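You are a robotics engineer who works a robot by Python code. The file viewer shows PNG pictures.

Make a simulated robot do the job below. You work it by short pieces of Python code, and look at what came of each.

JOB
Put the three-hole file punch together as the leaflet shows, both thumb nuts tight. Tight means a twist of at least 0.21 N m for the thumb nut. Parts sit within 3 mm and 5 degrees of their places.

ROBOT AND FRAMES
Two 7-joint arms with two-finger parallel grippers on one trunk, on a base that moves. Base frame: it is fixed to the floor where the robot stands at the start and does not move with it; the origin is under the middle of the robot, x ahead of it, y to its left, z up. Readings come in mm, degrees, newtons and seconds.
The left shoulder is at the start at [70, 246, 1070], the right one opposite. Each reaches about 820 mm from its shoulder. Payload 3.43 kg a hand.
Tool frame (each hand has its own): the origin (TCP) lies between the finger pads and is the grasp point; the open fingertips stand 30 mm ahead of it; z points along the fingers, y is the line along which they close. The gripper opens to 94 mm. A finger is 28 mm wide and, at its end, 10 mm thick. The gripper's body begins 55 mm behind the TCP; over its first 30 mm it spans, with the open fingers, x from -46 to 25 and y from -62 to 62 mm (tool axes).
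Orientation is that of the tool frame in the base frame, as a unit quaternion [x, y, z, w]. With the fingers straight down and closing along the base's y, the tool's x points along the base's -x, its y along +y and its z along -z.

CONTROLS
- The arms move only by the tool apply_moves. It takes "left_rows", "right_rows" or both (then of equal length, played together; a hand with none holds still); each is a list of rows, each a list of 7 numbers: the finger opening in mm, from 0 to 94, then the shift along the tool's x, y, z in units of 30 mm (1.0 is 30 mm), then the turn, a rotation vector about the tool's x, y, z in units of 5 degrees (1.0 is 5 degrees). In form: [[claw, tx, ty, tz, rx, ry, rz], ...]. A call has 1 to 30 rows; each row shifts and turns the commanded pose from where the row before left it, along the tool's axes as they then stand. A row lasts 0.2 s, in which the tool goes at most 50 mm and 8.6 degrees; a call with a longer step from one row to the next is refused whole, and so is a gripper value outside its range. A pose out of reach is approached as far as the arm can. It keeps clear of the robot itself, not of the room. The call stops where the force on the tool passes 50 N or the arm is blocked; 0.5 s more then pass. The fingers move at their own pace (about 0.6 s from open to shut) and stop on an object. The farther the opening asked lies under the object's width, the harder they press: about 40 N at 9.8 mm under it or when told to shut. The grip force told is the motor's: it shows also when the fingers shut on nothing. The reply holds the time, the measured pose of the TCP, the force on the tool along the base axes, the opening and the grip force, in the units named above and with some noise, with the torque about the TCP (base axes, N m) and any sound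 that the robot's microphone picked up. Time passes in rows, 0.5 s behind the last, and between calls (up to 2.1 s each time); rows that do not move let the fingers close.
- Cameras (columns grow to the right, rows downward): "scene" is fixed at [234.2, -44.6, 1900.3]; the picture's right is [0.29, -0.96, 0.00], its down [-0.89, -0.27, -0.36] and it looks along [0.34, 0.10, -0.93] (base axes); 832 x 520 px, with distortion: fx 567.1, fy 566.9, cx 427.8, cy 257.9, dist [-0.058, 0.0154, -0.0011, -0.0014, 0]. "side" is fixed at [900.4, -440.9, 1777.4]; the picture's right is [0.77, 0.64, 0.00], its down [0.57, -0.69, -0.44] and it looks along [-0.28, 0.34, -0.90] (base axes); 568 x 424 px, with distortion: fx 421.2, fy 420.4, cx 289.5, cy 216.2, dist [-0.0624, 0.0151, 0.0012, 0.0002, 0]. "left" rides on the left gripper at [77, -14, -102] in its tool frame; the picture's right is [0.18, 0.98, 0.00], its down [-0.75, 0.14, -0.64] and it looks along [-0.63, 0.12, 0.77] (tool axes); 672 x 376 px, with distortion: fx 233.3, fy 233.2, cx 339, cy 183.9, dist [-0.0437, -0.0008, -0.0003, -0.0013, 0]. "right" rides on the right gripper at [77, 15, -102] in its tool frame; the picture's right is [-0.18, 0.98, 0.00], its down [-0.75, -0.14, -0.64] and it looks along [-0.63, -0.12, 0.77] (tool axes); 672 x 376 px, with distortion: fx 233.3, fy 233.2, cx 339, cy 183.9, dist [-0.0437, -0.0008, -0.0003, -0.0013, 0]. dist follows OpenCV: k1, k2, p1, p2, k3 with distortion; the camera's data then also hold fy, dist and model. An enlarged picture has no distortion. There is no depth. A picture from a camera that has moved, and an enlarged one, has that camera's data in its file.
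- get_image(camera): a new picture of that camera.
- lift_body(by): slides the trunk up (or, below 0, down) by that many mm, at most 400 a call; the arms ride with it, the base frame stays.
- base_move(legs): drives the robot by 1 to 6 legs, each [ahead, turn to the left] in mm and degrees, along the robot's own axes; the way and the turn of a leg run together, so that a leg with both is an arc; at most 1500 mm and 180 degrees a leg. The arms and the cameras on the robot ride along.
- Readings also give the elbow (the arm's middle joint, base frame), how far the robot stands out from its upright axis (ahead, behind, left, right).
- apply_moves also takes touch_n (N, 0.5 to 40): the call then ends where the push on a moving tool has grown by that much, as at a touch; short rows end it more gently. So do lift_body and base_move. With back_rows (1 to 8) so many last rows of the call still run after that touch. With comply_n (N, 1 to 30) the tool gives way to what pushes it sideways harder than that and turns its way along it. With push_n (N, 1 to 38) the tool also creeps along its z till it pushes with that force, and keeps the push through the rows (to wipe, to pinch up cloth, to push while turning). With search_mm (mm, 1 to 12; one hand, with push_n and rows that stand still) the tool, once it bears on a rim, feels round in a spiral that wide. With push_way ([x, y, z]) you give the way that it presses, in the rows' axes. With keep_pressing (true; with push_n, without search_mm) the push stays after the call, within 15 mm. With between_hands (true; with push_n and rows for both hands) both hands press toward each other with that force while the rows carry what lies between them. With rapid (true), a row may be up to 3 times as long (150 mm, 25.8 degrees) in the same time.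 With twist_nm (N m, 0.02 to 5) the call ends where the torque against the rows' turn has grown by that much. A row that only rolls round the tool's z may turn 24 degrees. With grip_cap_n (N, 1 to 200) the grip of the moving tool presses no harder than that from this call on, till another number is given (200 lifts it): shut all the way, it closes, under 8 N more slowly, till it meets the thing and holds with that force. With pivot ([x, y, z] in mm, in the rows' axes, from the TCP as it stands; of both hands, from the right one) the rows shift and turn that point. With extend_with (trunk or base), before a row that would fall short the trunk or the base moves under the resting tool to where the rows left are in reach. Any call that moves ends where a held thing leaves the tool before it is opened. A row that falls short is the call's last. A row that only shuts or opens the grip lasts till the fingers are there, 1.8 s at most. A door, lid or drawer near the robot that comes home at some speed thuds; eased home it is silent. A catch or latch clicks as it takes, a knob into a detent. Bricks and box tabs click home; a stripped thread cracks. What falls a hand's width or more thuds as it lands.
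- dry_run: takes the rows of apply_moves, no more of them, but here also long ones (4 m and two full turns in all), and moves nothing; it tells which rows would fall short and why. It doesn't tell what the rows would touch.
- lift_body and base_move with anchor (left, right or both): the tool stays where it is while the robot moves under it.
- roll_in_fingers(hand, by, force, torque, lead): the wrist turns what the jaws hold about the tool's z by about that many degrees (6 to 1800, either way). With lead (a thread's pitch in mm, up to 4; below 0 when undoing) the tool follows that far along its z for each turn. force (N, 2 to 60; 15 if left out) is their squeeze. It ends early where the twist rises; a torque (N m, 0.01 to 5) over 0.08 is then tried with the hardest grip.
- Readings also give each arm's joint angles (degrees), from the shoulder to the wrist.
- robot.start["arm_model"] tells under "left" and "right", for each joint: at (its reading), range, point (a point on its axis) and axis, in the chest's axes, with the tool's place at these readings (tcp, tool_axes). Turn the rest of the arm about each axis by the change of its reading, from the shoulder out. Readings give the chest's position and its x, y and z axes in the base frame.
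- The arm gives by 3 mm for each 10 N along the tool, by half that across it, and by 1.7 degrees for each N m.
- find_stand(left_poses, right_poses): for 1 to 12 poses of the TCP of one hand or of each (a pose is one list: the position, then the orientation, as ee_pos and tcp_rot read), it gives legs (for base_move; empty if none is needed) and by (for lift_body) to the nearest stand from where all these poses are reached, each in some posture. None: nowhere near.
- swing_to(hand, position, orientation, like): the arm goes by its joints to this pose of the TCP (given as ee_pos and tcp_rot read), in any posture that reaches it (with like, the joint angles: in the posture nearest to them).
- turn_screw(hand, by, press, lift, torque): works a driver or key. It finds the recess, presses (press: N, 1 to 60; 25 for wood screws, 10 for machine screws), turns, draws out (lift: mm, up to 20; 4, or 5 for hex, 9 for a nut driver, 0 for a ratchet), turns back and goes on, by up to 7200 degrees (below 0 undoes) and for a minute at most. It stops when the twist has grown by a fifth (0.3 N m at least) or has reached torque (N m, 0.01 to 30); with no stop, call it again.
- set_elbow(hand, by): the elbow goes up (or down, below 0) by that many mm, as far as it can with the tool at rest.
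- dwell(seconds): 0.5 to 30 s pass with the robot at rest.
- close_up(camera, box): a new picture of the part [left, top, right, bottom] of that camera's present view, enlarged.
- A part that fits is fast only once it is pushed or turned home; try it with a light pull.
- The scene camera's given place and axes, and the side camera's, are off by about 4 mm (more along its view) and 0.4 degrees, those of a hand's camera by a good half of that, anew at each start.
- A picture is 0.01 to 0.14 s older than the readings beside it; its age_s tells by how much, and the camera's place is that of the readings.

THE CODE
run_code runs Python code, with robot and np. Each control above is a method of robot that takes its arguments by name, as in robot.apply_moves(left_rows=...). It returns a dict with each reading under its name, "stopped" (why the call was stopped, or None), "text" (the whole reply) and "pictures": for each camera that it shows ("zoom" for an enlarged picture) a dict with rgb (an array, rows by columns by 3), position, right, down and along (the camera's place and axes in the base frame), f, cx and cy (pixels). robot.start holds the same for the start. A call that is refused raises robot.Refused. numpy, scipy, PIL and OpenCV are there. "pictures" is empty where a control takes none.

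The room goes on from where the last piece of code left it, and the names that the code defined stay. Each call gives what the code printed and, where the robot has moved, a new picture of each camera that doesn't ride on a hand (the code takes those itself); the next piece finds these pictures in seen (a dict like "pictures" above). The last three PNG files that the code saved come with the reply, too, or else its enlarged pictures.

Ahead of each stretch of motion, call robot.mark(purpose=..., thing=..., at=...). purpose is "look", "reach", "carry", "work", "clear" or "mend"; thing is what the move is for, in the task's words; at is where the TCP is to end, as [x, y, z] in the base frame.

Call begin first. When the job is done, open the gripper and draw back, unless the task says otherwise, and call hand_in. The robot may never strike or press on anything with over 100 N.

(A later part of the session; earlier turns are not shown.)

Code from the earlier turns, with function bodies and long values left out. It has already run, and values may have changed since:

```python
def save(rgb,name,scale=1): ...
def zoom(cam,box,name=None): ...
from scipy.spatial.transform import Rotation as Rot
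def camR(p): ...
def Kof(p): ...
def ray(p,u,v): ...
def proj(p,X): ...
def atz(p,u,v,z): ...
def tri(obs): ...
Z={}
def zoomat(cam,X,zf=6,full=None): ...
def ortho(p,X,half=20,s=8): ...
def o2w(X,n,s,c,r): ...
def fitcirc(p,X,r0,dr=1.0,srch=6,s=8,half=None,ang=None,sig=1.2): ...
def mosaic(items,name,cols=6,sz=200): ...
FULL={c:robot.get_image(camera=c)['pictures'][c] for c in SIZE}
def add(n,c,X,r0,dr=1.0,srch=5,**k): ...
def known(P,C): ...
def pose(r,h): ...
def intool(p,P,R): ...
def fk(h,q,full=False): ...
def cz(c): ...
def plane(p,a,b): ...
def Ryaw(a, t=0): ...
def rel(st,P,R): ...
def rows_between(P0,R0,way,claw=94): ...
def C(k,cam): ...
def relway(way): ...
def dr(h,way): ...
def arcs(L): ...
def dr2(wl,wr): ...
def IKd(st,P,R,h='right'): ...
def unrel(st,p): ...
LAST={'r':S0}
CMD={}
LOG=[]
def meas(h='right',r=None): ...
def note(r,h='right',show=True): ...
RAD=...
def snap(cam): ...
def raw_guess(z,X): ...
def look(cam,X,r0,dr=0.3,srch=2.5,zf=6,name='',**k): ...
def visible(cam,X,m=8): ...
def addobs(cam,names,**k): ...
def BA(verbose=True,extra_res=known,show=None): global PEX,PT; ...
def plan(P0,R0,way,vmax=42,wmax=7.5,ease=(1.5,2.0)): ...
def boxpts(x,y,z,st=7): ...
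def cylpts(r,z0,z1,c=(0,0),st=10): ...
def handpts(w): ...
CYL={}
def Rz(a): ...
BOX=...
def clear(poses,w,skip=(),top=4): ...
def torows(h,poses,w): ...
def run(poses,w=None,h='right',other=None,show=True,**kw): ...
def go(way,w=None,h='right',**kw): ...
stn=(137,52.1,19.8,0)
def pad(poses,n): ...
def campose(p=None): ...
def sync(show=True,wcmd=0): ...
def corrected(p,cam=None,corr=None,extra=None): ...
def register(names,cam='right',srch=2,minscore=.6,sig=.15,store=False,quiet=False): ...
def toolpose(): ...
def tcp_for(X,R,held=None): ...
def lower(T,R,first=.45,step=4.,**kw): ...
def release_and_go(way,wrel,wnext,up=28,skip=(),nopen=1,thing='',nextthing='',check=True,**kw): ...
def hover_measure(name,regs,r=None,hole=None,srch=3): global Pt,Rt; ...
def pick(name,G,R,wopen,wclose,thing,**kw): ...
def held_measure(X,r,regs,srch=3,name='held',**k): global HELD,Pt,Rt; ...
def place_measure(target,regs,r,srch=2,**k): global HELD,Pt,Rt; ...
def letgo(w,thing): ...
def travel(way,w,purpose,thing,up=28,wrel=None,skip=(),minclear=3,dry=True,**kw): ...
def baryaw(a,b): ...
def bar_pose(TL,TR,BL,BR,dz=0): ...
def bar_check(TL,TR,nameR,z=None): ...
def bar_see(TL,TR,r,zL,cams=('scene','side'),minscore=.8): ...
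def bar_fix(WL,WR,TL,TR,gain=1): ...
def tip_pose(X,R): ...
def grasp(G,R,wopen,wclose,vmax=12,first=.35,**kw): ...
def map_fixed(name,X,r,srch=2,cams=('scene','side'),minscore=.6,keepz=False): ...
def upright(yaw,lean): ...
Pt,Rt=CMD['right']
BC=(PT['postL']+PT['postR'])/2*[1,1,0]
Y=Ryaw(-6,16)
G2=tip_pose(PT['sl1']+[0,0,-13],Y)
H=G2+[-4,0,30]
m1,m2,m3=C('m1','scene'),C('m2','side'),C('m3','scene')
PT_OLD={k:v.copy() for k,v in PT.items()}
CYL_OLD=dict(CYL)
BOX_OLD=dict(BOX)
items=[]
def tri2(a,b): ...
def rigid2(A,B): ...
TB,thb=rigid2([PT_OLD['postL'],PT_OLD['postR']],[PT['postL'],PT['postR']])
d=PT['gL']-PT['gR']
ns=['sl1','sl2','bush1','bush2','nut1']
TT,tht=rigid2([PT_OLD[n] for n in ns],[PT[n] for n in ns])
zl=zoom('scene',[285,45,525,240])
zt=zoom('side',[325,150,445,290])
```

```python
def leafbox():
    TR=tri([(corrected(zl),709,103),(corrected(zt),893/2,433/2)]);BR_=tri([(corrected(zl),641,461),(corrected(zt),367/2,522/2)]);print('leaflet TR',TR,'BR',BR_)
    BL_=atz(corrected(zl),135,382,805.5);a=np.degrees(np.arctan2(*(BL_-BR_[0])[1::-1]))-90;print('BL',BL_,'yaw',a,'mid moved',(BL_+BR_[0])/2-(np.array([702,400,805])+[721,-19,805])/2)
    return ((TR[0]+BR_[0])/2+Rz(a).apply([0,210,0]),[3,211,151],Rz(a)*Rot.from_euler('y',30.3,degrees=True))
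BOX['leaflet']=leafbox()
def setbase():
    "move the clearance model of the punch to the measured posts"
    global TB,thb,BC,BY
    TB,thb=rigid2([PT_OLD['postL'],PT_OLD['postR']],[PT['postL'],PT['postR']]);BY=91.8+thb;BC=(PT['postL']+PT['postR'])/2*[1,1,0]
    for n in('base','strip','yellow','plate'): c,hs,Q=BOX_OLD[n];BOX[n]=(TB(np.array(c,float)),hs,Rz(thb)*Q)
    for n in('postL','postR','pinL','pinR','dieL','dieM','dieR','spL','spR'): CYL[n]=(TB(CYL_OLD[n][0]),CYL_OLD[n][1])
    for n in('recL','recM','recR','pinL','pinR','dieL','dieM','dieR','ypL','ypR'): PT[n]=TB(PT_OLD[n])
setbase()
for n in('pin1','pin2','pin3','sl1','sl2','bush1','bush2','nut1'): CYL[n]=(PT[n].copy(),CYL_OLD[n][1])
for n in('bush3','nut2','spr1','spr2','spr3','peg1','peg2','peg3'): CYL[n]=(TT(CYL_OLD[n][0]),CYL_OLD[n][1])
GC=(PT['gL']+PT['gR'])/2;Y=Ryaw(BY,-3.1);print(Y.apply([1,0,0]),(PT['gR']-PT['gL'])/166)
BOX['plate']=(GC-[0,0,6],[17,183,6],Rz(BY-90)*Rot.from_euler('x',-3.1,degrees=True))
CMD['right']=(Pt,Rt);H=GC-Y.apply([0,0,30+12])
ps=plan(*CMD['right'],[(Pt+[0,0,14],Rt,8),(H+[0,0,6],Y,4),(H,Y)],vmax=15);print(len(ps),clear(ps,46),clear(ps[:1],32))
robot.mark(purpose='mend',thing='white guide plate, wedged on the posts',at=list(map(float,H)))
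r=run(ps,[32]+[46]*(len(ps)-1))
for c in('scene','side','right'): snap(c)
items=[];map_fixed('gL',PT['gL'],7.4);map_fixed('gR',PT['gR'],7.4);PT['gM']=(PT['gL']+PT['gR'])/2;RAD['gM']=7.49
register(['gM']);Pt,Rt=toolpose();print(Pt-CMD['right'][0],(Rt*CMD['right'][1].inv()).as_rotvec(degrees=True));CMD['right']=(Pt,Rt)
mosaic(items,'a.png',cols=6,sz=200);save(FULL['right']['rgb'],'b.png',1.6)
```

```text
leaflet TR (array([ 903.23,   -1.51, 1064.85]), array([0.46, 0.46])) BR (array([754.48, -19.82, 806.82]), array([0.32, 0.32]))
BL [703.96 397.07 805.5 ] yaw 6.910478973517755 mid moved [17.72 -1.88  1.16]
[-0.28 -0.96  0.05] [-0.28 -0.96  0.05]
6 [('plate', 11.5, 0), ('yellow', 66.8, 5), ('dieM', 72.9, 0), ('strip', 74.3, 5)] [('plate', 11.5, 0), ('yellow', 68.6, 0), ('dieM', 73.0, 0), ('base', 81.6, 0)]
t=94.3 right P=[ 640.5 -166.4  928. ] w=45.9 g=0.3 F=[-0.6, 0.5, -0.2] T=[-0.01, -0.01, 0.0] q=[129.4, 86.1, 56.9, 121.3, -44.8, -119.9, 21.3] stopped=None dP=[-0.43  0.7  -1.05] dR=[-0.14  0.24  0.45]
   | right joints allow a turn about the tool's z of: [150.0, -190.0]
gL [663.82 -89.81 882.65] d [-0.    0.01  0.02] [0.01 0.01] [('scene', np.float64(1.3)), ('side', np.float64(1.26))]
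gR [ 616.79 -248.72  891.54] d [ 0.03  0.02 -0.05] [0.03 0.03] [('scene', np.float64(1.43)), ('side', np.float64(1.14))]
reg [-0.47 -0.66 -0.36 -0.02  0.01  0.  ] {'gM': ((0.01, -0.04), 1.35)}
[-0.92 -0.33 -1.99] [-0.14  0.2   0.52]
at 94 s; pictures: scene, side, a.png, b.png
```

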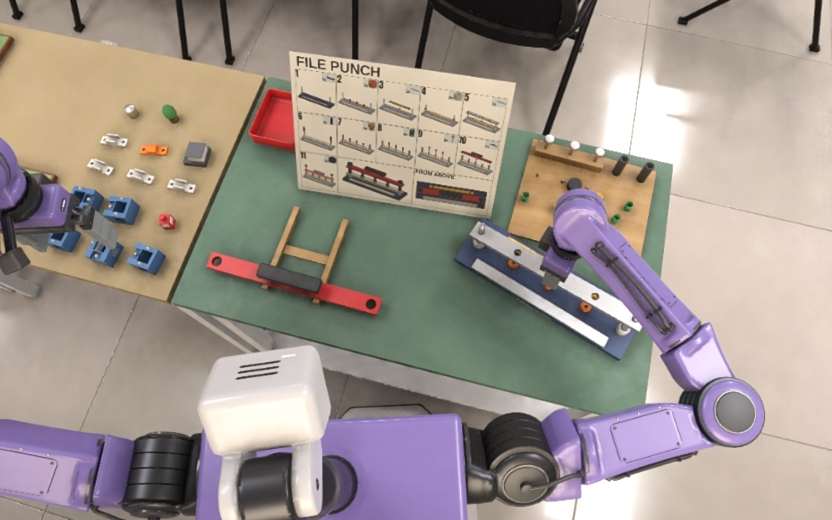

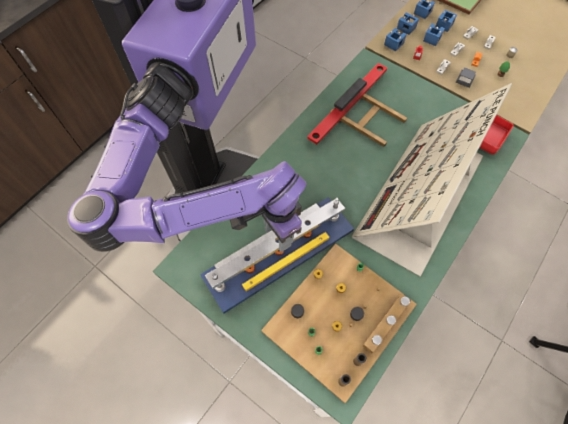

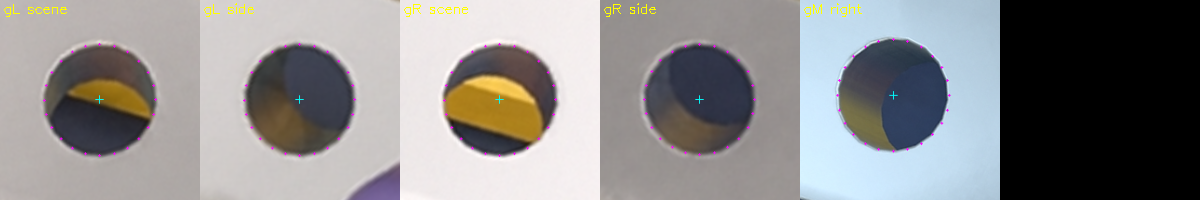

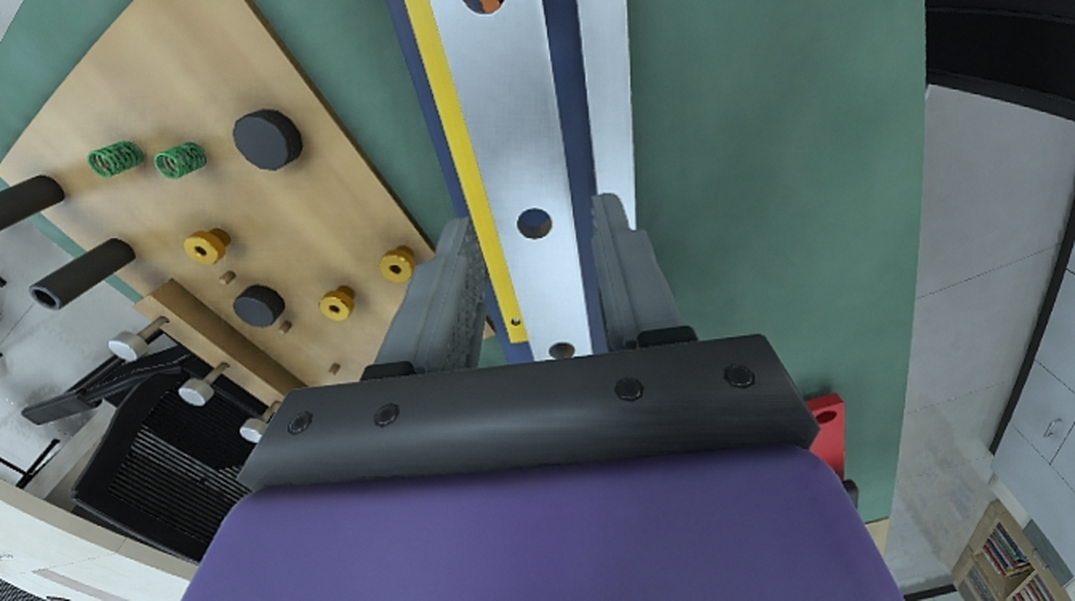

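```python
G=GC-Y.apply([0,0,19])
robot.mark(purpose='mend',thing='white guide plate, wedged on the posts',at=list(map(float,G)))
r=grasp(G,Y,46,22,vmax=10)
Yl=Ryaw(BY);piv=GC-[0,0,6];G1=piv+(Yl*Y.inv()).apply(G-piv)
robot.mark(purpose='mend',thing='white guide plate: level it',at=list(map(float,G1)))
r=run(plan(*CMD['right'],[(G1,Yl)],wmax=1.0))
for c in('scene','side'): snap(c)
items=[];map_fixed('gL',PT['gL']*[1,1,0]+[0,0,GC[2]],7.4,srch=3);map_fixed('gR',PT['gR']*[1,1,0]+[0,0,GC[2]],7.4,srch=3)
mosaic(items,'a.png',cols=4,sz=200)
```

```text
t=96.1 right P=[ 639.1 -166.9  907.1] w=33.9 g=40.2 F=[1.0, -0.8, 0.0] T=[-0.13, 0.0, 0.0] q=[127.6, 86.8, 55.3, 121.9, -49.7, -115.7, 19.4] stopped=None dP=[-1.48  1.39  1.02] dR=[-0.3  -0.33 -0.17]
   | left_mean force: [-0.18, -0.13, -0.14] | right_mean force: [0.62, -0.25, 0.19] | right joints allow a turn about the tool's z of: [150.0, -190.0]
t=97.5 right P=[ 639.3 -168.2  905.9] w=33.9 g=40.1 F=[1.7, -1.1, 0.1] T=[-0.44, 0.08, 0.02] q=[127.9, 88.8, 55.6, 122.3, -50.4, -114.0, 17.3] stopped=None dP=[-0.9   1.39 -0.2 ] dR=[-0.73  0.02 -0.02]
   | right joints allow a turn about the tool's z of: [150.0, -180.0]
gL [663.95 -89.79 882.56] d [ 0.13  0.02 -4.55] [0.08 0.08] [('scene', np.float64(1.29)), ('side', np.float64(1.26))]
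gR [ 616.77 -248.75  891.56] d [-0.02 -0.03  4.45] [0.03 0.03] [('scene', np.float64(1.45)), ('side', np.float64(1.18))]
at 98 s; pictures: scene, side, a.png
```

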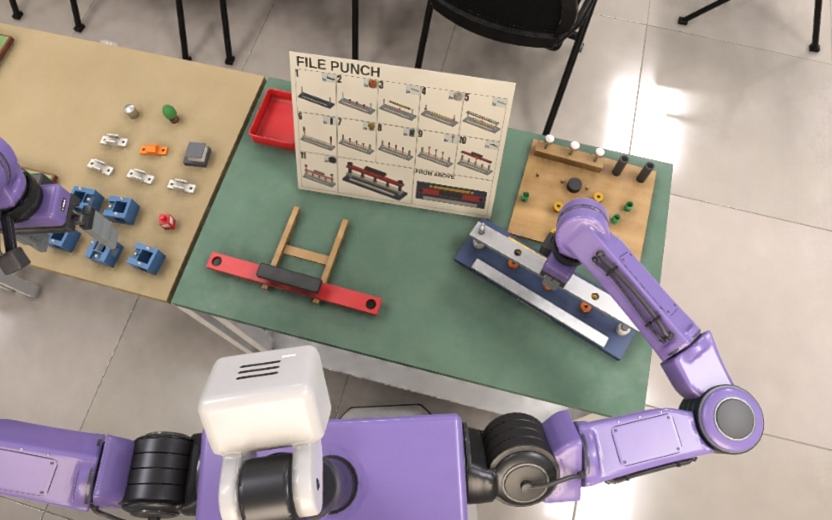

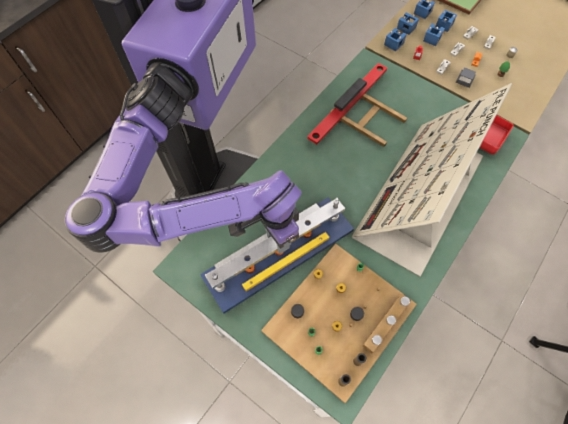

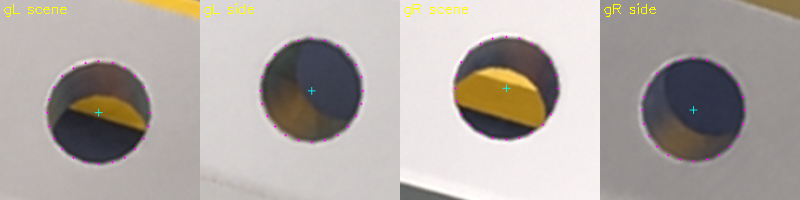

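```python
u=(PT['gR']-PT['gL']);u/=np.linalg.norm(u)
G2=G+u*120+[.8,-.3,0]
ps=plan(*CMD['right'],[(G2,Y)],vmax=35);print(clear(ps,44,skip=['plate']))
robot.mark(purpose='mend',thing='white guide plate: take its high end',at=list(map(float,G2)))
r=run([CMD['right']]*2+ps+[ps[-1]]*3,[44]*(len(ps)+3)+[22]*2)
piv=GC-u*165-[0,0,6];G3=piv+(Yl*Y.inv()).apply(G2-piv);print(G2,G3)
robot.mark(purpose='mend',thing='white guide plate: press the high end down',at=list(map(float,G3)))
r=run(plan(*CMD['right'],[(G3,Yl)],vmax=2.5),touch_n=30)
for c in('scene','side'): snap(c)
items=[];map_fixed('gL',PT['gL']-[0,0,4],7.4,srch=4);map_fixed('gM',GC-[0,0,8],7.4,srch=4)
mosaic(items,'a.png',cols=4,sz=200);save(zoom('side',[190,180,370,325])['rgb'],'b.png',1.6)
```

```text
[('postR', 31.2, 5), ('yellow', 45.0, 0), ('dieM', 51.5, 0), ('pinR', 52.3, 3)]
t=100.7 right P=[ 606.2 -282.7  912.3] w=33.7 g=39.9 F=[-0.6, 0.2, 0.8] T=[-0.01, 0.04, 0.02] q=[126.9, 110.9, 64.8, 124.5, -45.1, -137.1, 13.4] stopped=None dP=[-1.08  0.76 -0.28] dR=[ 0.11 -0.3  -0.02]
   | left_mean force: [0.13, -0.14, -0.1] | right_mean force: [-0.1, -0.25, -0.02] | right joints allow a turn about the tool's z of: [170.0, -200.0]
[ 607.28 -283.46  912.58] [ 606.78 -285.16  897.19]
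t=103.5 right P=[ 605.4 -284.1  897.7] w=33.7 g=40.5 F=[-0.1, -0.2, -0.2] T=[-0.42, 0.14, 0.0] q=[128.7, 113.7, 61.7, 124.5, -49.2, -133.1, 8.9] stopped=None dP=[-1.38  1.06  0.51] dR=[-0.71  0.18 -0.09]
   | right joints allow a turn about the tool's z of: [170.0, -200.0]
gL [663.98 -90.19 874.39] d [ 0.04 -0.4  -4.18] [0.05 0.05] [('scene', np.float64(1.39)), ('side', np.float64(1.27))]
gM [ 640.46 -169.79  875.67] d [ 0.17 -0.51 -3.43] [0.04 0.04] [('scene', np.float64(1.43)), ('side', np.float64(1.27))]
at 104 s; pictures: scene, side, a.png, b.png
```

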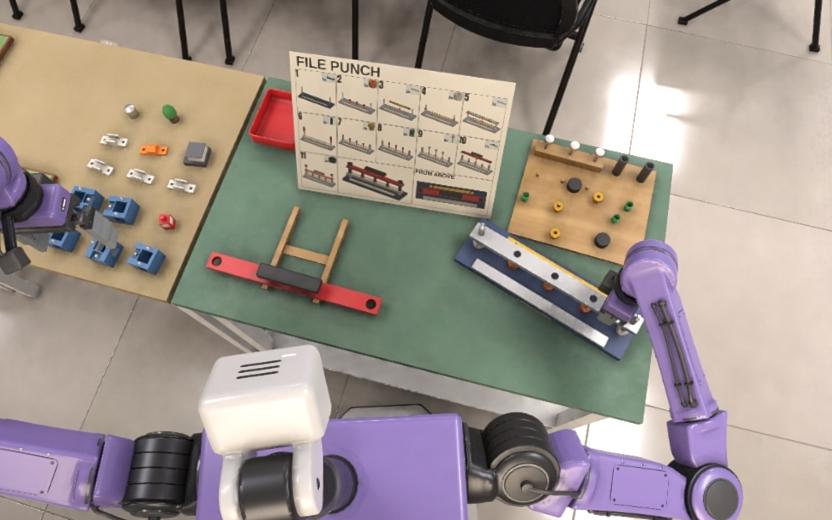

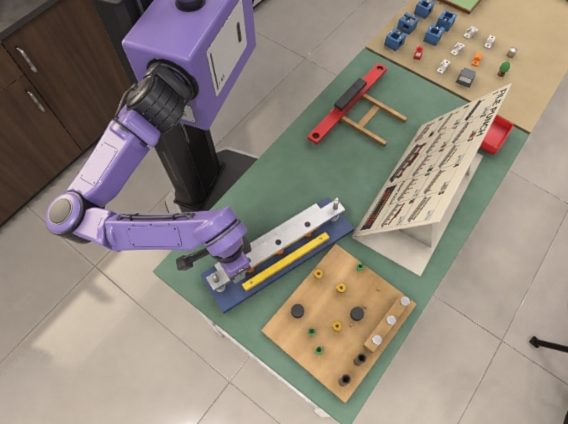

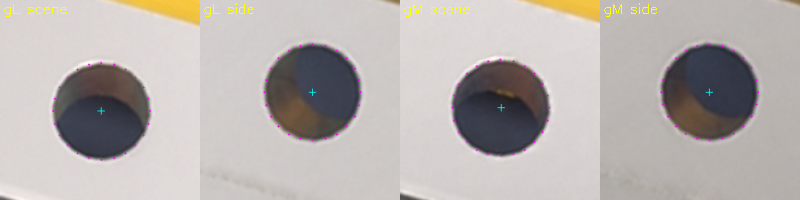

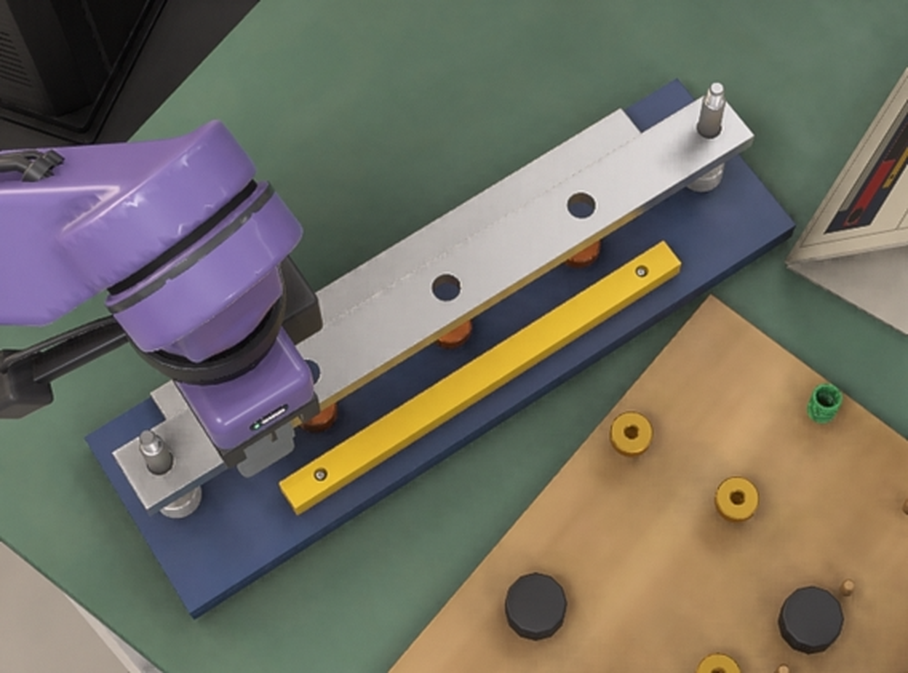

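```python
T=CMD['right'][0]+[0,0,-33]
robot.mark(purpose='mend',thing='white guide plate: slide it down to the spacers',at=list(map(float,T)))
r=run(plan(*CMD['right'],[(T,Yl)],vmax=5),touch_n=12)
for c in('scene','side'): snap(c)
items=[];map_fixed('gL',PT['gL']*[1,1,0]+[0,0,846.3],7.4,srch=3);map_fixed('gM',PT['gM']*[1,1,0]+[0,0,846.3],7.4,srch=3);map_fixed('postL',PT['postL'],3);map_fixed('postR',PT['postR'],3)
mosaic(items,'a.png',cols=4,sz=200)
```

```text
t=106.3 right P=[ 605.9 -284.   864.9] w=33.7 g=39.5 F=[-1.3, -0.7, 2.8] T=[0.12, -0.02, 0.03] q=[130.3, 116.2, 55.7, 124.2, -57.0, -127.0, 3.3] stopped=None dP=[-0.88  1.16  0.71] dR=[ 0.23 -0.12  0.07]
   | right joints allow a turn about the tool's z of: [170.0, -190.0]
gL [664.14 -90.09 846.36] d [0.15 0.1  0.06] [0.04 0.04] [('scene', np.float64(1.48)), ('side', np.float64(1.38))]
gM [ 640.54 -169.66  846.5 ] d [0.08 0.12 0.2 ] [0.01 0.01] [('scene', np.float64(1.5)), ('side', np.float64(1.35))]
postL [687.02 -11.26 916.07] d [0.03 0.03 0.  ] [0. 0.] [('scene', np.float64(1.05)), ('side', np.float64(1.2))]
postR [ 593.02 -327.57  915.73] d [-0.22  0.09  0.  ] None [('side', np.float64(0.77))]
at 106 s; pictures: scene, side, a.png
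```

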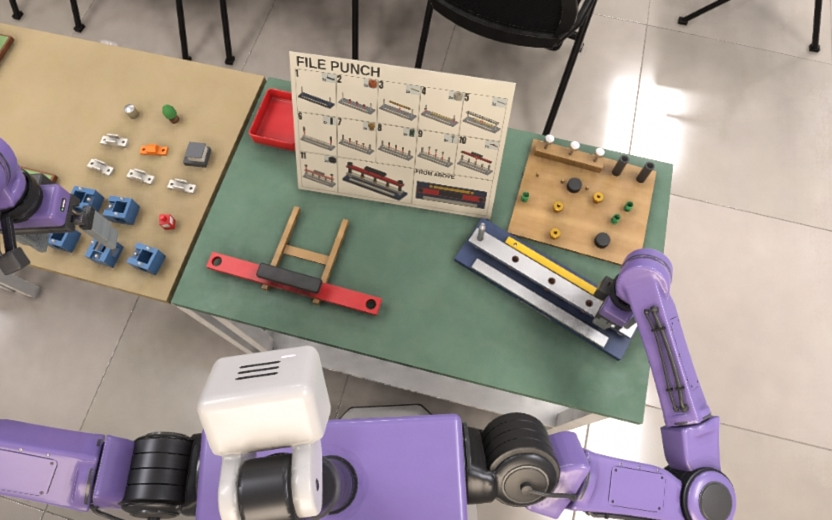

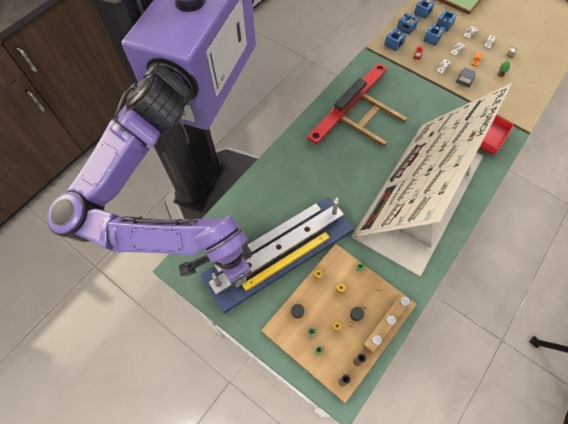

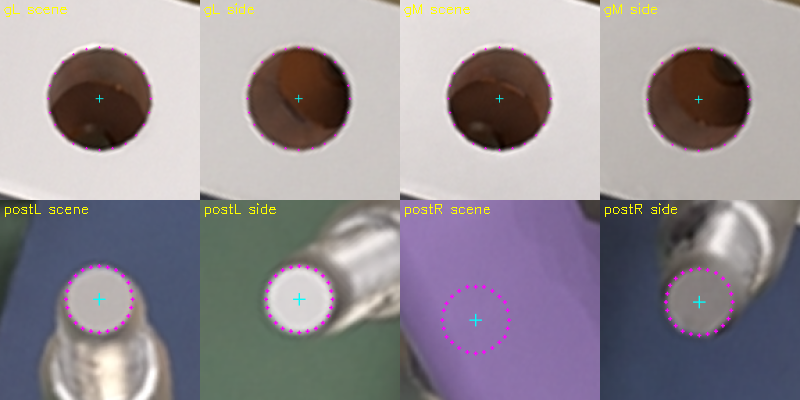

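```python
setbase();v=(PT['postL']-PT['postR'])*[1,1,0];v/=np.linalg.norm(v)
P0=CMD['right'][0];Gm=BC+v*15+[0,0,P0[2]+2]+[.3,-.3,0]
ps=plan(*CMD['right'],[(P0+[0,0,3]+v*8,Yl,4),(Gm,Yl)],vmax=35);print(clear(ps,44,skip=['plate']))
robot.mark(purpose='mend',thing='punch base: take it by the guide plate',at=list(map(float,Gm)))
r=run([CMD['right']]*2+ps+[ps[-1]]*3,[44]*(len(ps)+3)+[22]*2)
NC=np.array([566,-166,0.]);Yn=Ryaw(92.3);Gn=NC+Rz(92.3-BY).apply(Gm-BC)
ps=plan(*CMD['right'],[(Gn,Yn)],vmax=11,wmax=2.5,ease=(2,2));print(len(ps),robot.dry_run(right_rows=torows('right',ps,22))['text'])
robot.mark(purpose='mend',thing='punch base: draw it back to its place',at=list(map(float,Gn)))
r=run(ps)
for c in('scene','side'): snap(c)
items=[];d=Rz(1.8).apply([0,165,0])
map_fixed('postL',NC+d+[0,0,915.9],3,srch=9);map_fixed('postR',NC-d+[0,0,915.9],3,srch=9)
mosaic(items,'a.png',cols=4,sz=200)
```

```text
[('yellow', 4.7, 5), ('pinR', 8.2, 0), ('strip', 12.2, 5), ('dieM', 14.5, 5)]
t=110.1 right P=[ 644.3 -153.1  867.3] w=33.7 g=40.5 F=[0.4, 0.0, -2.0] T=[0.05, -0.04, -0.02] q=[130.8, 85.2, 44.8, 121.4, -57.9, -101.8, 12.9] stopped=None dP=[-0.3   2.24  1.11] dR=[0.09 0.07 0.07]
   | left_mean force: [0.19, -0.12, 0.1] | right_mean force: [-0.08, 0.24, -0.15] | right joints allow a turn about the tool's z of: [160.0, -180.0]
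10 every row is in reach
t=112.7 right P=[ 578.3 -151.9  865.6] w=36.3 g=40.3 F=[30.8, 1.4, -0.9] T=[0.09, -0.49, -1.13] q=[131.9, 99.1, 46.4, 137.7, -60.6, -112.3, 7.6] stopped=None dP=[12.52 -0.7  -0.59] dR=[ 0.28 -1.7  -2.62]
   | right joints allow a turn about the tool's z of: [160.0, -200.0]
postL unseen
postR [ 562.37 -328.39  915.9 ] d [-8.81  2.53  0.  ] None [('side', np.float64(0.8))]
at 113 s; pictures: scene, side, a.png
```

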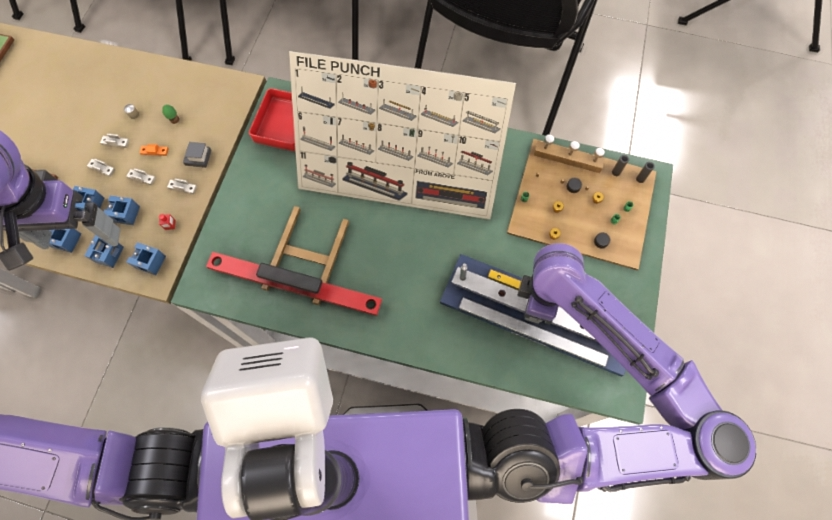

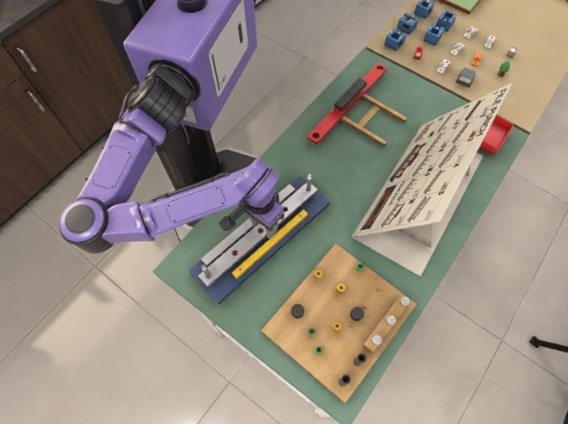

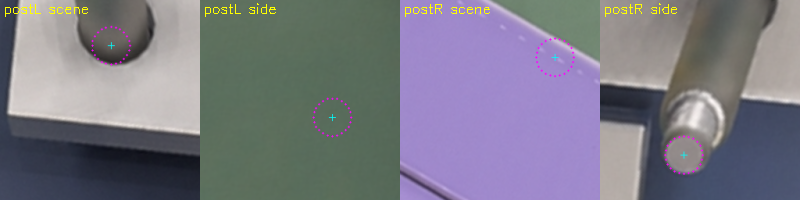

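```python
items=[]
X,e=tri([(corrected(FULL['scene']),464,265),(corrected(FULL['side']),309,176)]);print(X,e)
map_fixed('postL',X*[1,1,0]+[0,0,915.9],3,srch=4);map_fixed('postR',PT['postR'],3,srch=2)
setbase();print(BC,BY,np.linalg.norm(PT['postL']-PT['postR']))
map_fixed('gL',PT['recL']*[1,1,0]+[0,0,846.4],7.4,srch=3);map_fixed('gR',PT['recR']*[1,1,0]+[0,0,846.4],7.4,srch=3)
mosaic(items,'a.png',cols=4,sz=200)
```

```text
[597.24  -0.44 912.1 ] [1.45 1.45]
postL [597.2   -0.31 916.17] d [-0.04  0.13  0.27] [0.05 0.05] [('scene', np.float64(1.09)), ('side', np.float64(1.07))]
postR [ 562.4  -328.42  915.9 ] d [ 0.03 -0.03  0.  ] None [('side', np.float64(0.75))]
[ 579.8  -164.37    0.  ] 83.96147464942905 329.94569338538787
gL [587.89 -82.37 846.62] d [-0.68 -0.52  0.22] [0.07 0.07] [('scene', np.float64(1.38)), ('side', np.float64(1.04))]
gR [ 570.58 -247.29  846.65] d [-0.43 -0.35  0.25] [0.02 0.02] [('scene', np.float64(0.61)), ('side', np.float64(1.2))]
at 113 s; pictures: a.png
```

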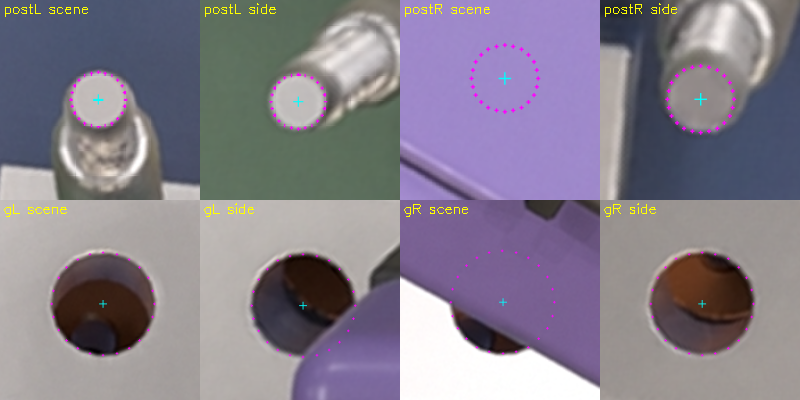

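```python
P0,R0=CMD['right'];A=P0+[-14,0,0];Ra=Rz(4.5)*R0;B=np.array([565.5,-151,P0[2]]);Rb=Ryaw(88)
p1=plan(P0,R0,[(A,Ra)],vmax=7,wmax=2);p2=plan(A,Ra,[(B,Rb)],vmax=7,wmax=4)
robot.mark(purpose='mend',thing='punch base: draw it back to its place',at=list(map(float,B)))
r=run(p1+[p1[-1]]*2+p2+[p2[-1]]*2)
for c in('scene','side'): snap(c)
items=[];d=Rz(-2).apply([0,165,0]);NC=np.array([566,-165,0])
map_fixed('postL',NC+d+[0,0,915.9],3,srch=9);map_fixed('postR',NC-d+[0,0,915.9],3,srch=9)
setbase();print(BC,BY,np.linalg.norm(PT['postL']-PT['postR']))
mosaic(items,'a.png',cols=4,sz=200)
```

```text
t=115.5 right P=[ 564.6 -149.   866.1] w=33.8 g=40.0 F=[3.4, 2.9, 1.3] T=[0.04, -0.07, -0.02] q=[131.0, 99.5, 46.8, 138.7, -59.2, -112.9, 10.5] stopped=None dP=[-0.9   2.   -0.09] dR=[ 0.32 -0.49 -0.35]
   | left_mean force: [-0.57, -0.46, -0.09] | right_mean force: [3.53, 4.07, 1.19] | right joints allow a turn about the tool's z of: [160.0, -200.0]
postL [574.2    2.08 915.94] d [2.44 2.18 0.04] [0.03 0.03] [('scene', np.float64(1.13)), ('side', np.float64(1.02))]
postR [ 558.02 -327.49  915.9 ] d [-2.22  2.41  0.  ] None [('side', np.float64(0.82))]
[ 566.11 -162.71    0.  ] 87.20615605410663 329.9652887939428
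at 116 s; pictures: scene, side, a.png
```

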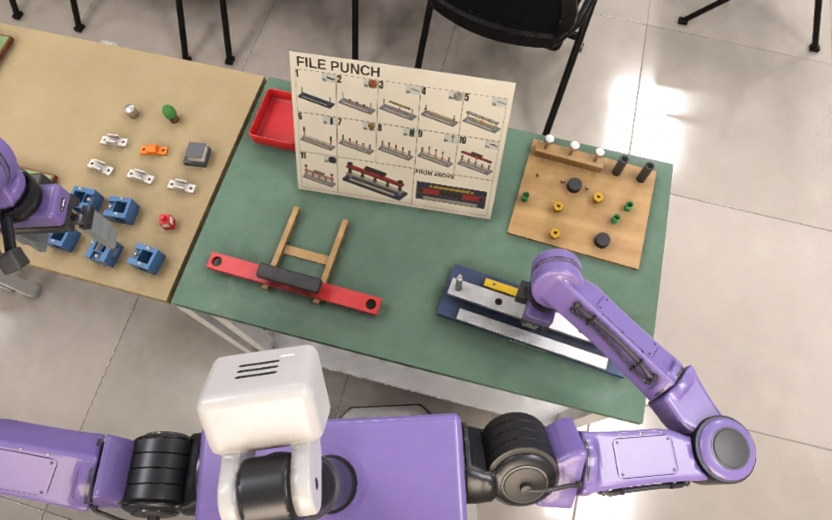

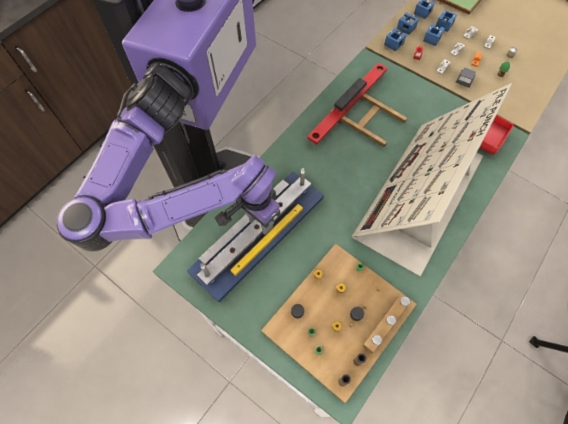

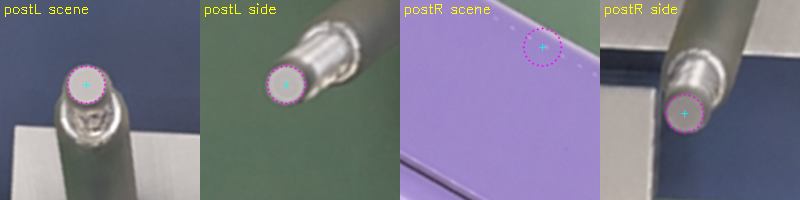

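```python
def travel(way,w,purpose,thing,up=28,wrel=None,skip=(),minclear=3,dry=True,**kw):
    P0,R0=CMD['right'];ps=plan(P0,R0,([(P0+[0,0,up],R0,up*.6)] if up else [])+way,**kw)
    ws=[w]*len(ps)
    if wrel is not None:
        k=next(i for i,p in enumerate(ps) if np.linalg.norm(p[0]-P0)>90)+2   # the arm lags the rows by two
        assert k<=len(ps)-2,'way too short'
        ws[:k]=[wrel]*k
    if purpose=='carry': c=clear(ps,LAST['r']['right_width'],skip=skip)
    else: c=sorted(clear(ps,w,skip=skip)[:3]+(clear(ps[:k+2],wrel,skip=skip)[:2] if wrel else []),key=lambda t:t[1]) if wrel is None else sorted([(n,d,i+k-2) for n,d,i in clear(ps[k-2:],w)[:3]]+clear(ps[:k+2],wrel,skip=skip)[:3],key=lambda t:t[1])
    print(len(ps),'rows',c)
    assert c[0][1]>=minclear and len(ps)<=30
    if dry:
        t=robot.dry_run(right_rows=torows('right',ps,ws))['text'];assert t.startswith('every row'),t
    robot.mark(purpose=purpose,thing=thing,at=list(map(float,ps[-1][0])));r=run(ps,ws)
    assert not r['stopped'],r['stopped']
    return r
Z['sc_tray2']=zoom('scene',[495,120,675,280],'b.png');Z['si_tray2']=zoom('side',[250,230,430,410],'c.png')
items=[]
for n in('pin1','pin2','pin3','sl1','sl2','bush1','bush2','nut1'): map_fixed(n,PT[n],RAD[n],keepz=True)
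for n in('bush3','nut2'): map_fixed(n,CYL[n][0],RAD[n],keepz=True,srch=6)
for n in('spr1','spr2','spr3'): map_fixed(n,CYL[n][0],7.2,keepz=True,srch=6,minscore=.55)
mosaic(items,'a.png',cols=8,sz=160)
```

```text
pin1 [945.5  -94.66 864.83] d [0.02 0.   0.  ] None [('scene', np.float64(1.07)), ('side', np.float64(0.91))]
pin2 [ 945.22 -149.72  864.82] d [ 0.09 -0.02  0.  ] None [('scene', np.float64(1.05)), ('side', np.float64(0.95))]
pin3 [ 945.12 -204.02  864.82] d [-0.02  0.    0.  ] None [('scene', np.float64(1.09)), ('side', np.float64(1.01))]
sl1 [ 941.49 -256.17  867.46] d [-0.03 -0.08  0.  ] None [('scene', np.float64(0.7)), ('side', np.float64(0.83))]
sl2 [ 941.19 -310.75  867.45] d [0.05 0.08 0.  ] None [('scene', np.float64(0.74)), ('side', np.float64(0.91))]
bush1 [ 751.89 -156.23  828.26] d [ 0.   -0.02  0.  ] None [('scene', np.float64(0.78)), ('side', np.float64(0.73))]
bush2 [ 814.15 -149.37  828.25] d [0. 0. 0.] None [('scene', np.float64(0.75)), ('side', np.float64(0.72))]
nut1 [ 878.12 -172.78  824.63] d [-0.03 -0.06  0.  ] None [('scene', np.float64(0.74)), ('side', np.float64(0.69))]
bush3 [ 860.28 -226.53  827.91] d [-0.23  0.92  0.  ] None [('scene', np.float64(0.72)), ('side', np.float64(0.69))]
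nut2 [ 768.85 -254.57  824.38] d [1.39 0.44 0.  ] None [('scene', np.float64(0.79)), ('side', np.float64(0.71))]
spr1 [818.34 -77.3  829.37] d [-2.02  1.64  0.  ] None [('scene', np.float64(0.7)), ('side', np.float64(0.63))]
spr2 [ 824.35 -271.93  828.76] d [0.53 1.02 0.  ] None [('scene', np.float64(0.71)), ('side', np.float64(0.63))]
spr3 [ 861.84 -293.34  828.29] d [0.56 1.05 0.  ] None [('scene', np.float64(0.74)), ('side', np.float64(0.65))]
at 116 s; pictures: b.png, c.png, a.png
```

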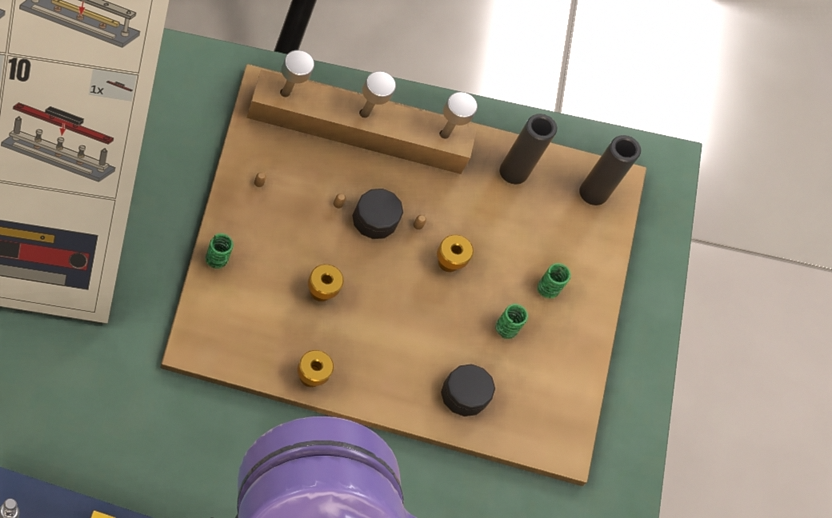

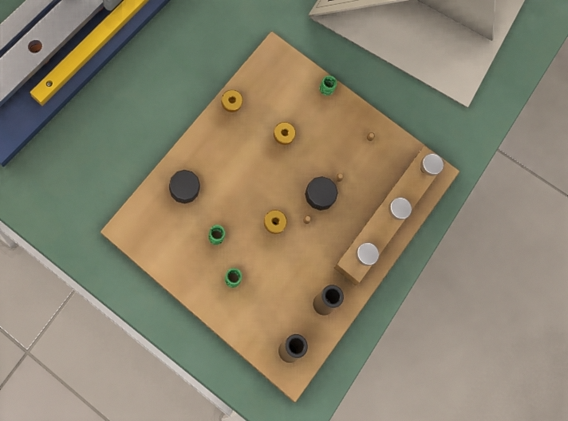

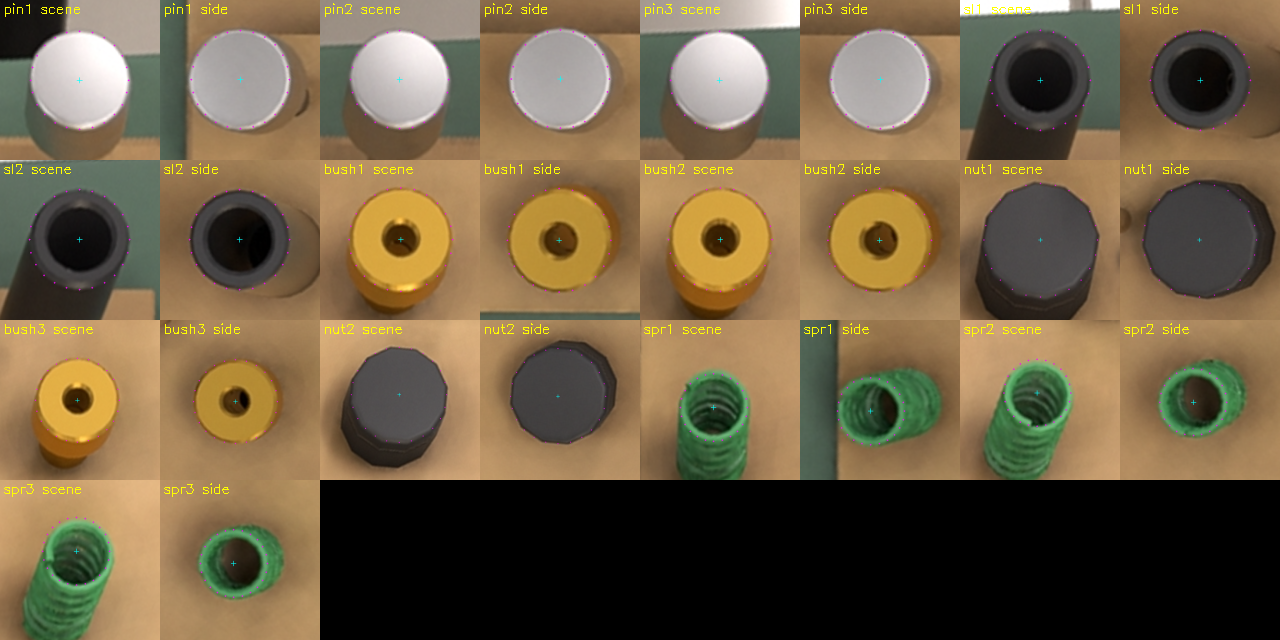

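```python
s2,d2=C('sc_tray2','scene'),C('si_tray2','side');sct=C('sc_tray','scene')
new=[atz(s2,*a,808) for a in[(163,365),(587,482),(646,168),(247,66)]];old=[atz(sct,*a,808) for a in[(154,388),(613,491),(657,150),(226,60)]]
TT,tht=rigid2(old,new);print(tht,[np.round(n-TT(o),1) for n,o in zip(new,old)],'centre moved',np.mean(new,0)-np.mean(old,0))
for n in('board','block'): c,hs,Q=BOX_OLD[n];BOX[n]=(TT(np.array(c,float)),hs,Rz(tht)*Q)
for n in('peg1','peg2','peg3'): CYL[n]=(TT(CYL_OLD[n][0]),3.5)
for n in('pin1','pin2','pin3','sl1','sl2','bush1','bush2','bush3','nut1','nut2','spr1','spr2','spr3'): CYL[n]=(PT[n].copy(),CYL_OLD[n][1])
for n in('pin1','pin2','pin3'): print(n,PT[n]-TT(PT_OLD[n]))
print(CYL['peg2'],atz(s2,341,198,817),CYL['peg3'],atz(s2,422,219,817))
for n,yw in(('sl1',-8),('sl2',-13)):
    for t in(18,20,22):
        R=Ryaw(yw,t);G=tip_pose(PT[n]+[0,0,-13],R);print(n,t,round(IKd(stn,G,R)),clear([(G,R)],32,skip=[n]))
```

```text
-3.072960199554243 [array([ 0.2, -0.1,  0. ]), array([-0.3, -0.2,  0. ]), array([-0. ,  0.2,  0. ]), array([0.1, 0.1, 0. ])] centre moved [15.7  -6.67  0.  ]
pin1 [ 3.26 -2.27  0.  ]
pin2 [ 3.22 -2.38 -0.  ]
pin3 [ 3.33 -1.65 -0.  ]
(array([ 882.69, -147.71,  816.54]), 3.5) [ 882.55 -146.98  817.  ] (array([ 882.38, -202.47,  816.71]), 3.5) [ 882.64 -202.2   817.  ]
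sl1 18 595 [('pin3', 13.1, 0), ('sl2', 15.2, 0), ('block', 21.8, 0), ('board', 43.1, 0)]
sl1 20 588 [('pin3', 13.0, 0), ('sl2', 15.3, 0), ('block', 21.4, 0), ('board', 42.7, 0)]
sl1 22 581 [('pin3', 13.0, 0), ('sl2', 15.5, 0), ('block', 20.9, 0), ('board', 42.2, 0)]
sl2 18 605 [('sl1', 12.5, 0), ('board', 43.1, 0), ('table', 48.6, 0), ('block', 62.9, 0)]
sl2 20 598 [('sl1', 12.5, 0), ('board', 42.7, 0), ('table', 48.2, 0), ('block', 62.8, 0)]
sl2 22 591 [('sl1', 12.4, 0), ('board', 42.2, 0), ('table', 47.7, 0), ('block', 62.7, 0)]
at 116 s; pictures: none, as the robot has not moved
```

```python
letgo(48,'white guide plate');assert LAST['r']['right_width']>45
CMD['right']=((meas()[0]+CMD['right'][0])/2,CMD['right'][1])
Y=Ryaw(-8,18);G2=tip_pose(PT['sl1']+[0,0,-13],Y);H=G2+[-4,0,30]
r=travel([(np.array([650,-170,930]),Ryaw(64,3),60),(H+[-40,5,22],Ryaw(-4,17.5),30),(H+[0,0,9],Y,5),(H,Y)],32,'reach','black sleeve',up=36,wrel=48,ease=(1.5,3),wmax=8.3)
items=[];f=hover_measure('sl1',['sl1','bush3','nut1','pin3','sl2'])
mosaic(items,'a.png',cols=7,sz=180);save(FULL['right']['rgb'],'b.png',1.6)
```

```text
t=117.3 right P=[ 564.6 -149.9  866.1] w=47.8 g=0.1 F=[0.3, -0.1, -0.4] T=[-0.04, -0.01, 0.0] q=[130.9, 99.3, 46.7, 138.4, -58.9, -113.0, 10.5] stopped=None dP=[-0.9   1.1  -0.09] dR=[ 0.32 -0.01 -0.27]
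   | left_mean force: [-0.1, -0.04, -0.02] | right_mean force: [-0.09, 0.1, -0.1] | right joints allow a turn about the tool's z of: [160.0, -200.0]
16 rows [('plate', 6.0, 0), ('sl1', 17.2, 15), ('yellow', 17.8, 0), ('pin3', 24.8, 15), ('strip', 25.3, 0), ('sl2', 26.0, 15)]
t=121.1 right P=[ 927.2 -256.9  913.7] w=31.7 g=0.0 F=[1.3, -0.1, 0.3] T=[-0.04, -0.01, 0.0] q=[110.6, 51.4, 51.5, 49.2, -50.5, -77.0, 43.4] stopped=None dP=[-1.11 -2.02  0.71] dR=[ 0.34 -0.14 -0.07]
   | right joints allow a turn about the tool's z of: [150.0, -220.0]
reg [ 0.66 -0.64 -0.66 -0.01 -0.   -0.01] {'sl1': ((-0.01, -0.01), 1.15), 'pin3': ((-0.22, 0.05), 1.12), 'sl2': ((0.16, -0.06), 1.14)}
sl1 d [-0.03  0.03  0.  ] 1.18 tool [ 928.3  -257.06  912.94] cmd [ 928.31 -254.88  912.99]
at 121 s; pictures: scene, side, a.png, b.png
```

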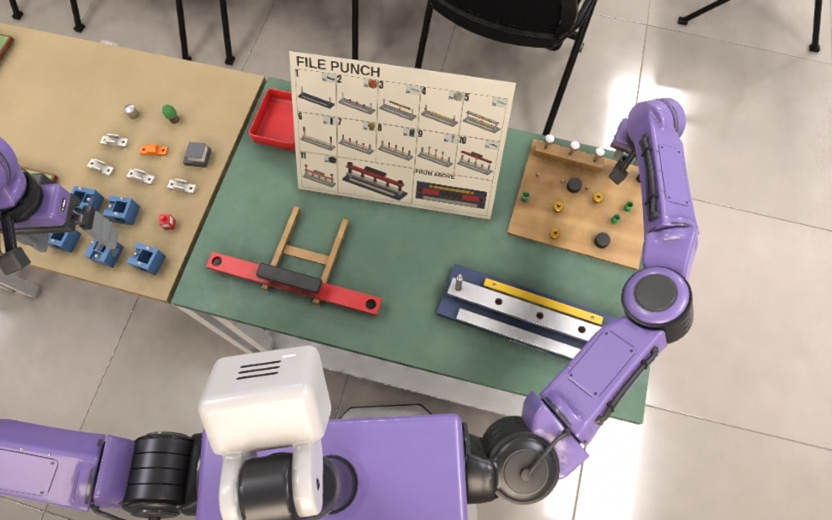

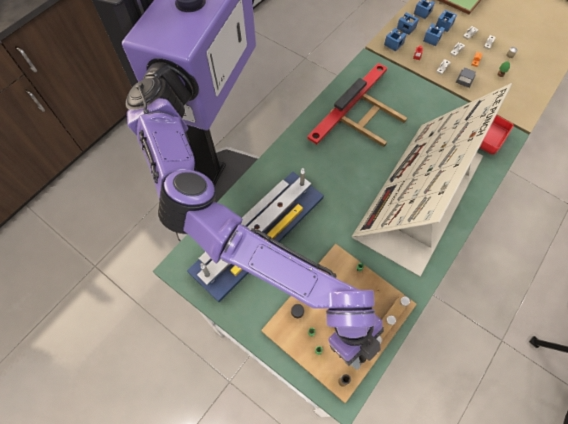

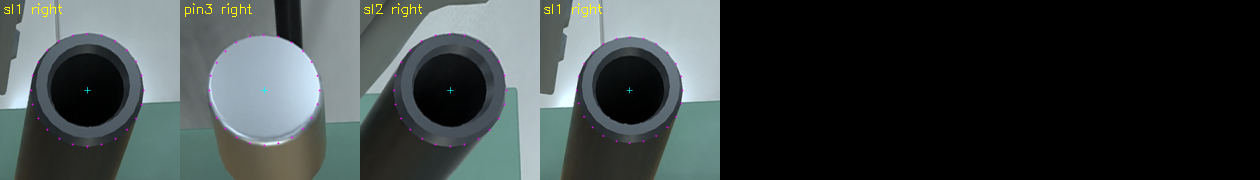

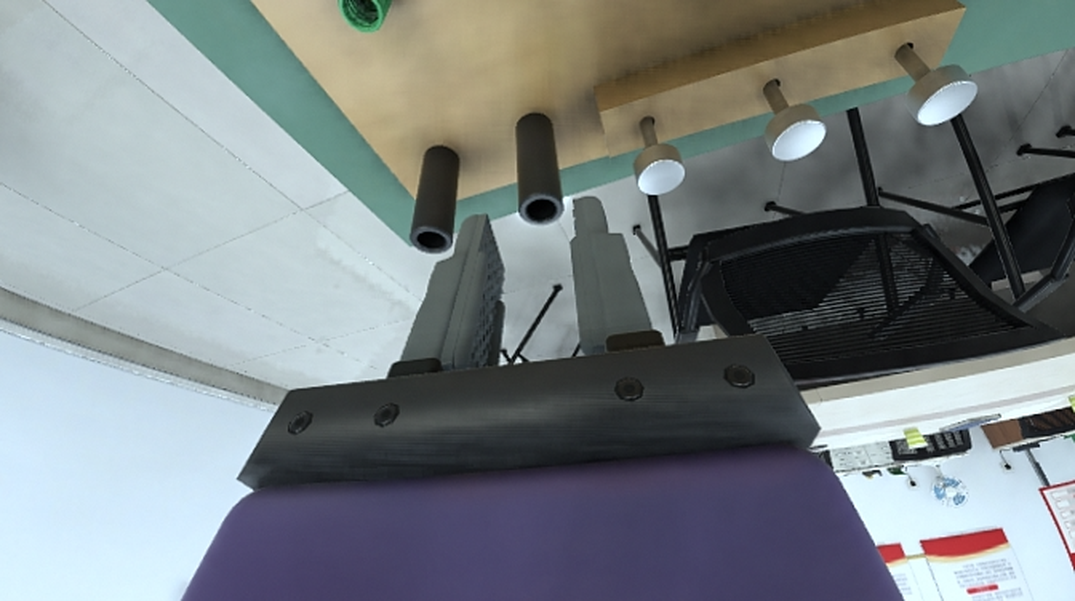

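```python
def soft(G,H,k=.4):
    "aim that makes up only part of the last landing error, since the arm takes up the rest by itself"
    return G+k*(CMD['right'][0]-H)*[1,1,0]
items=[]
r=pick('sl1',soft(G2,H),Y,32,12,'black sleeve',vmax=9)
f=held_measure(PT['sl1'],10,['pin3','sl2'])
fb=look('right',f['W']*[1,1,0]+[0,0,809],10,dr=0,srch=3,ang=(25,155),name='foot');print('foot',fb['W']-f['W'],fb['score'])
f2=look('right',f['W'],6.5,dr=.6,srch=1.5,name='bore');print(f2['W']-f['W'],f2['r'],f2['score'])
mosaic(items,'a.png',cols=5,sz=240);save(zoomat('right',PT['sl1']-[0,0,25],zf=3)['rgb'],'b.png',1.3)
```

```text
t=123.4 right P=[ 932.1 -255.3  882.9] w=19.2 g=24.2 F=[0.0, -1.0, -0.9] T=[-0.02, 0.01, 0.02] q=[106.6, 49.5, 50.8, 46.6, -50.0, -73.5, 41.5] stopped=None dP=[-0.21  0.45 -0.09] dR=[-0.41  0.26 -0.32]
   | left_mean force: [0.12, -0.26, -0.04] | right_mean force: [-0.03, -0.19, 0.11] | right joints allow a turn about the tool's z of: [140.0, -220.0]
reg [ 1.3  -0.32 -0.76  0.01 -0.   -0.01] {'pin3': ((-0.18, 0.15), 1.0), 'sl2': ((0.17, -0.16), 0.94)}
held [-6.1  -0.1  17.94] 0.63 moved [ 2.12 -1.41  0.  ] tool-cmd [ 0.16 -0.01 -0.32] [-0.43  0.27 -0.13]
foot [ -2.38   0.41 -58.46] 0.9487871692431077
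[-0.88 -0.25  0.  ] 7.15 1.3715698623102233
at 123 s; pictures: scene, side, a.png, b.png
```

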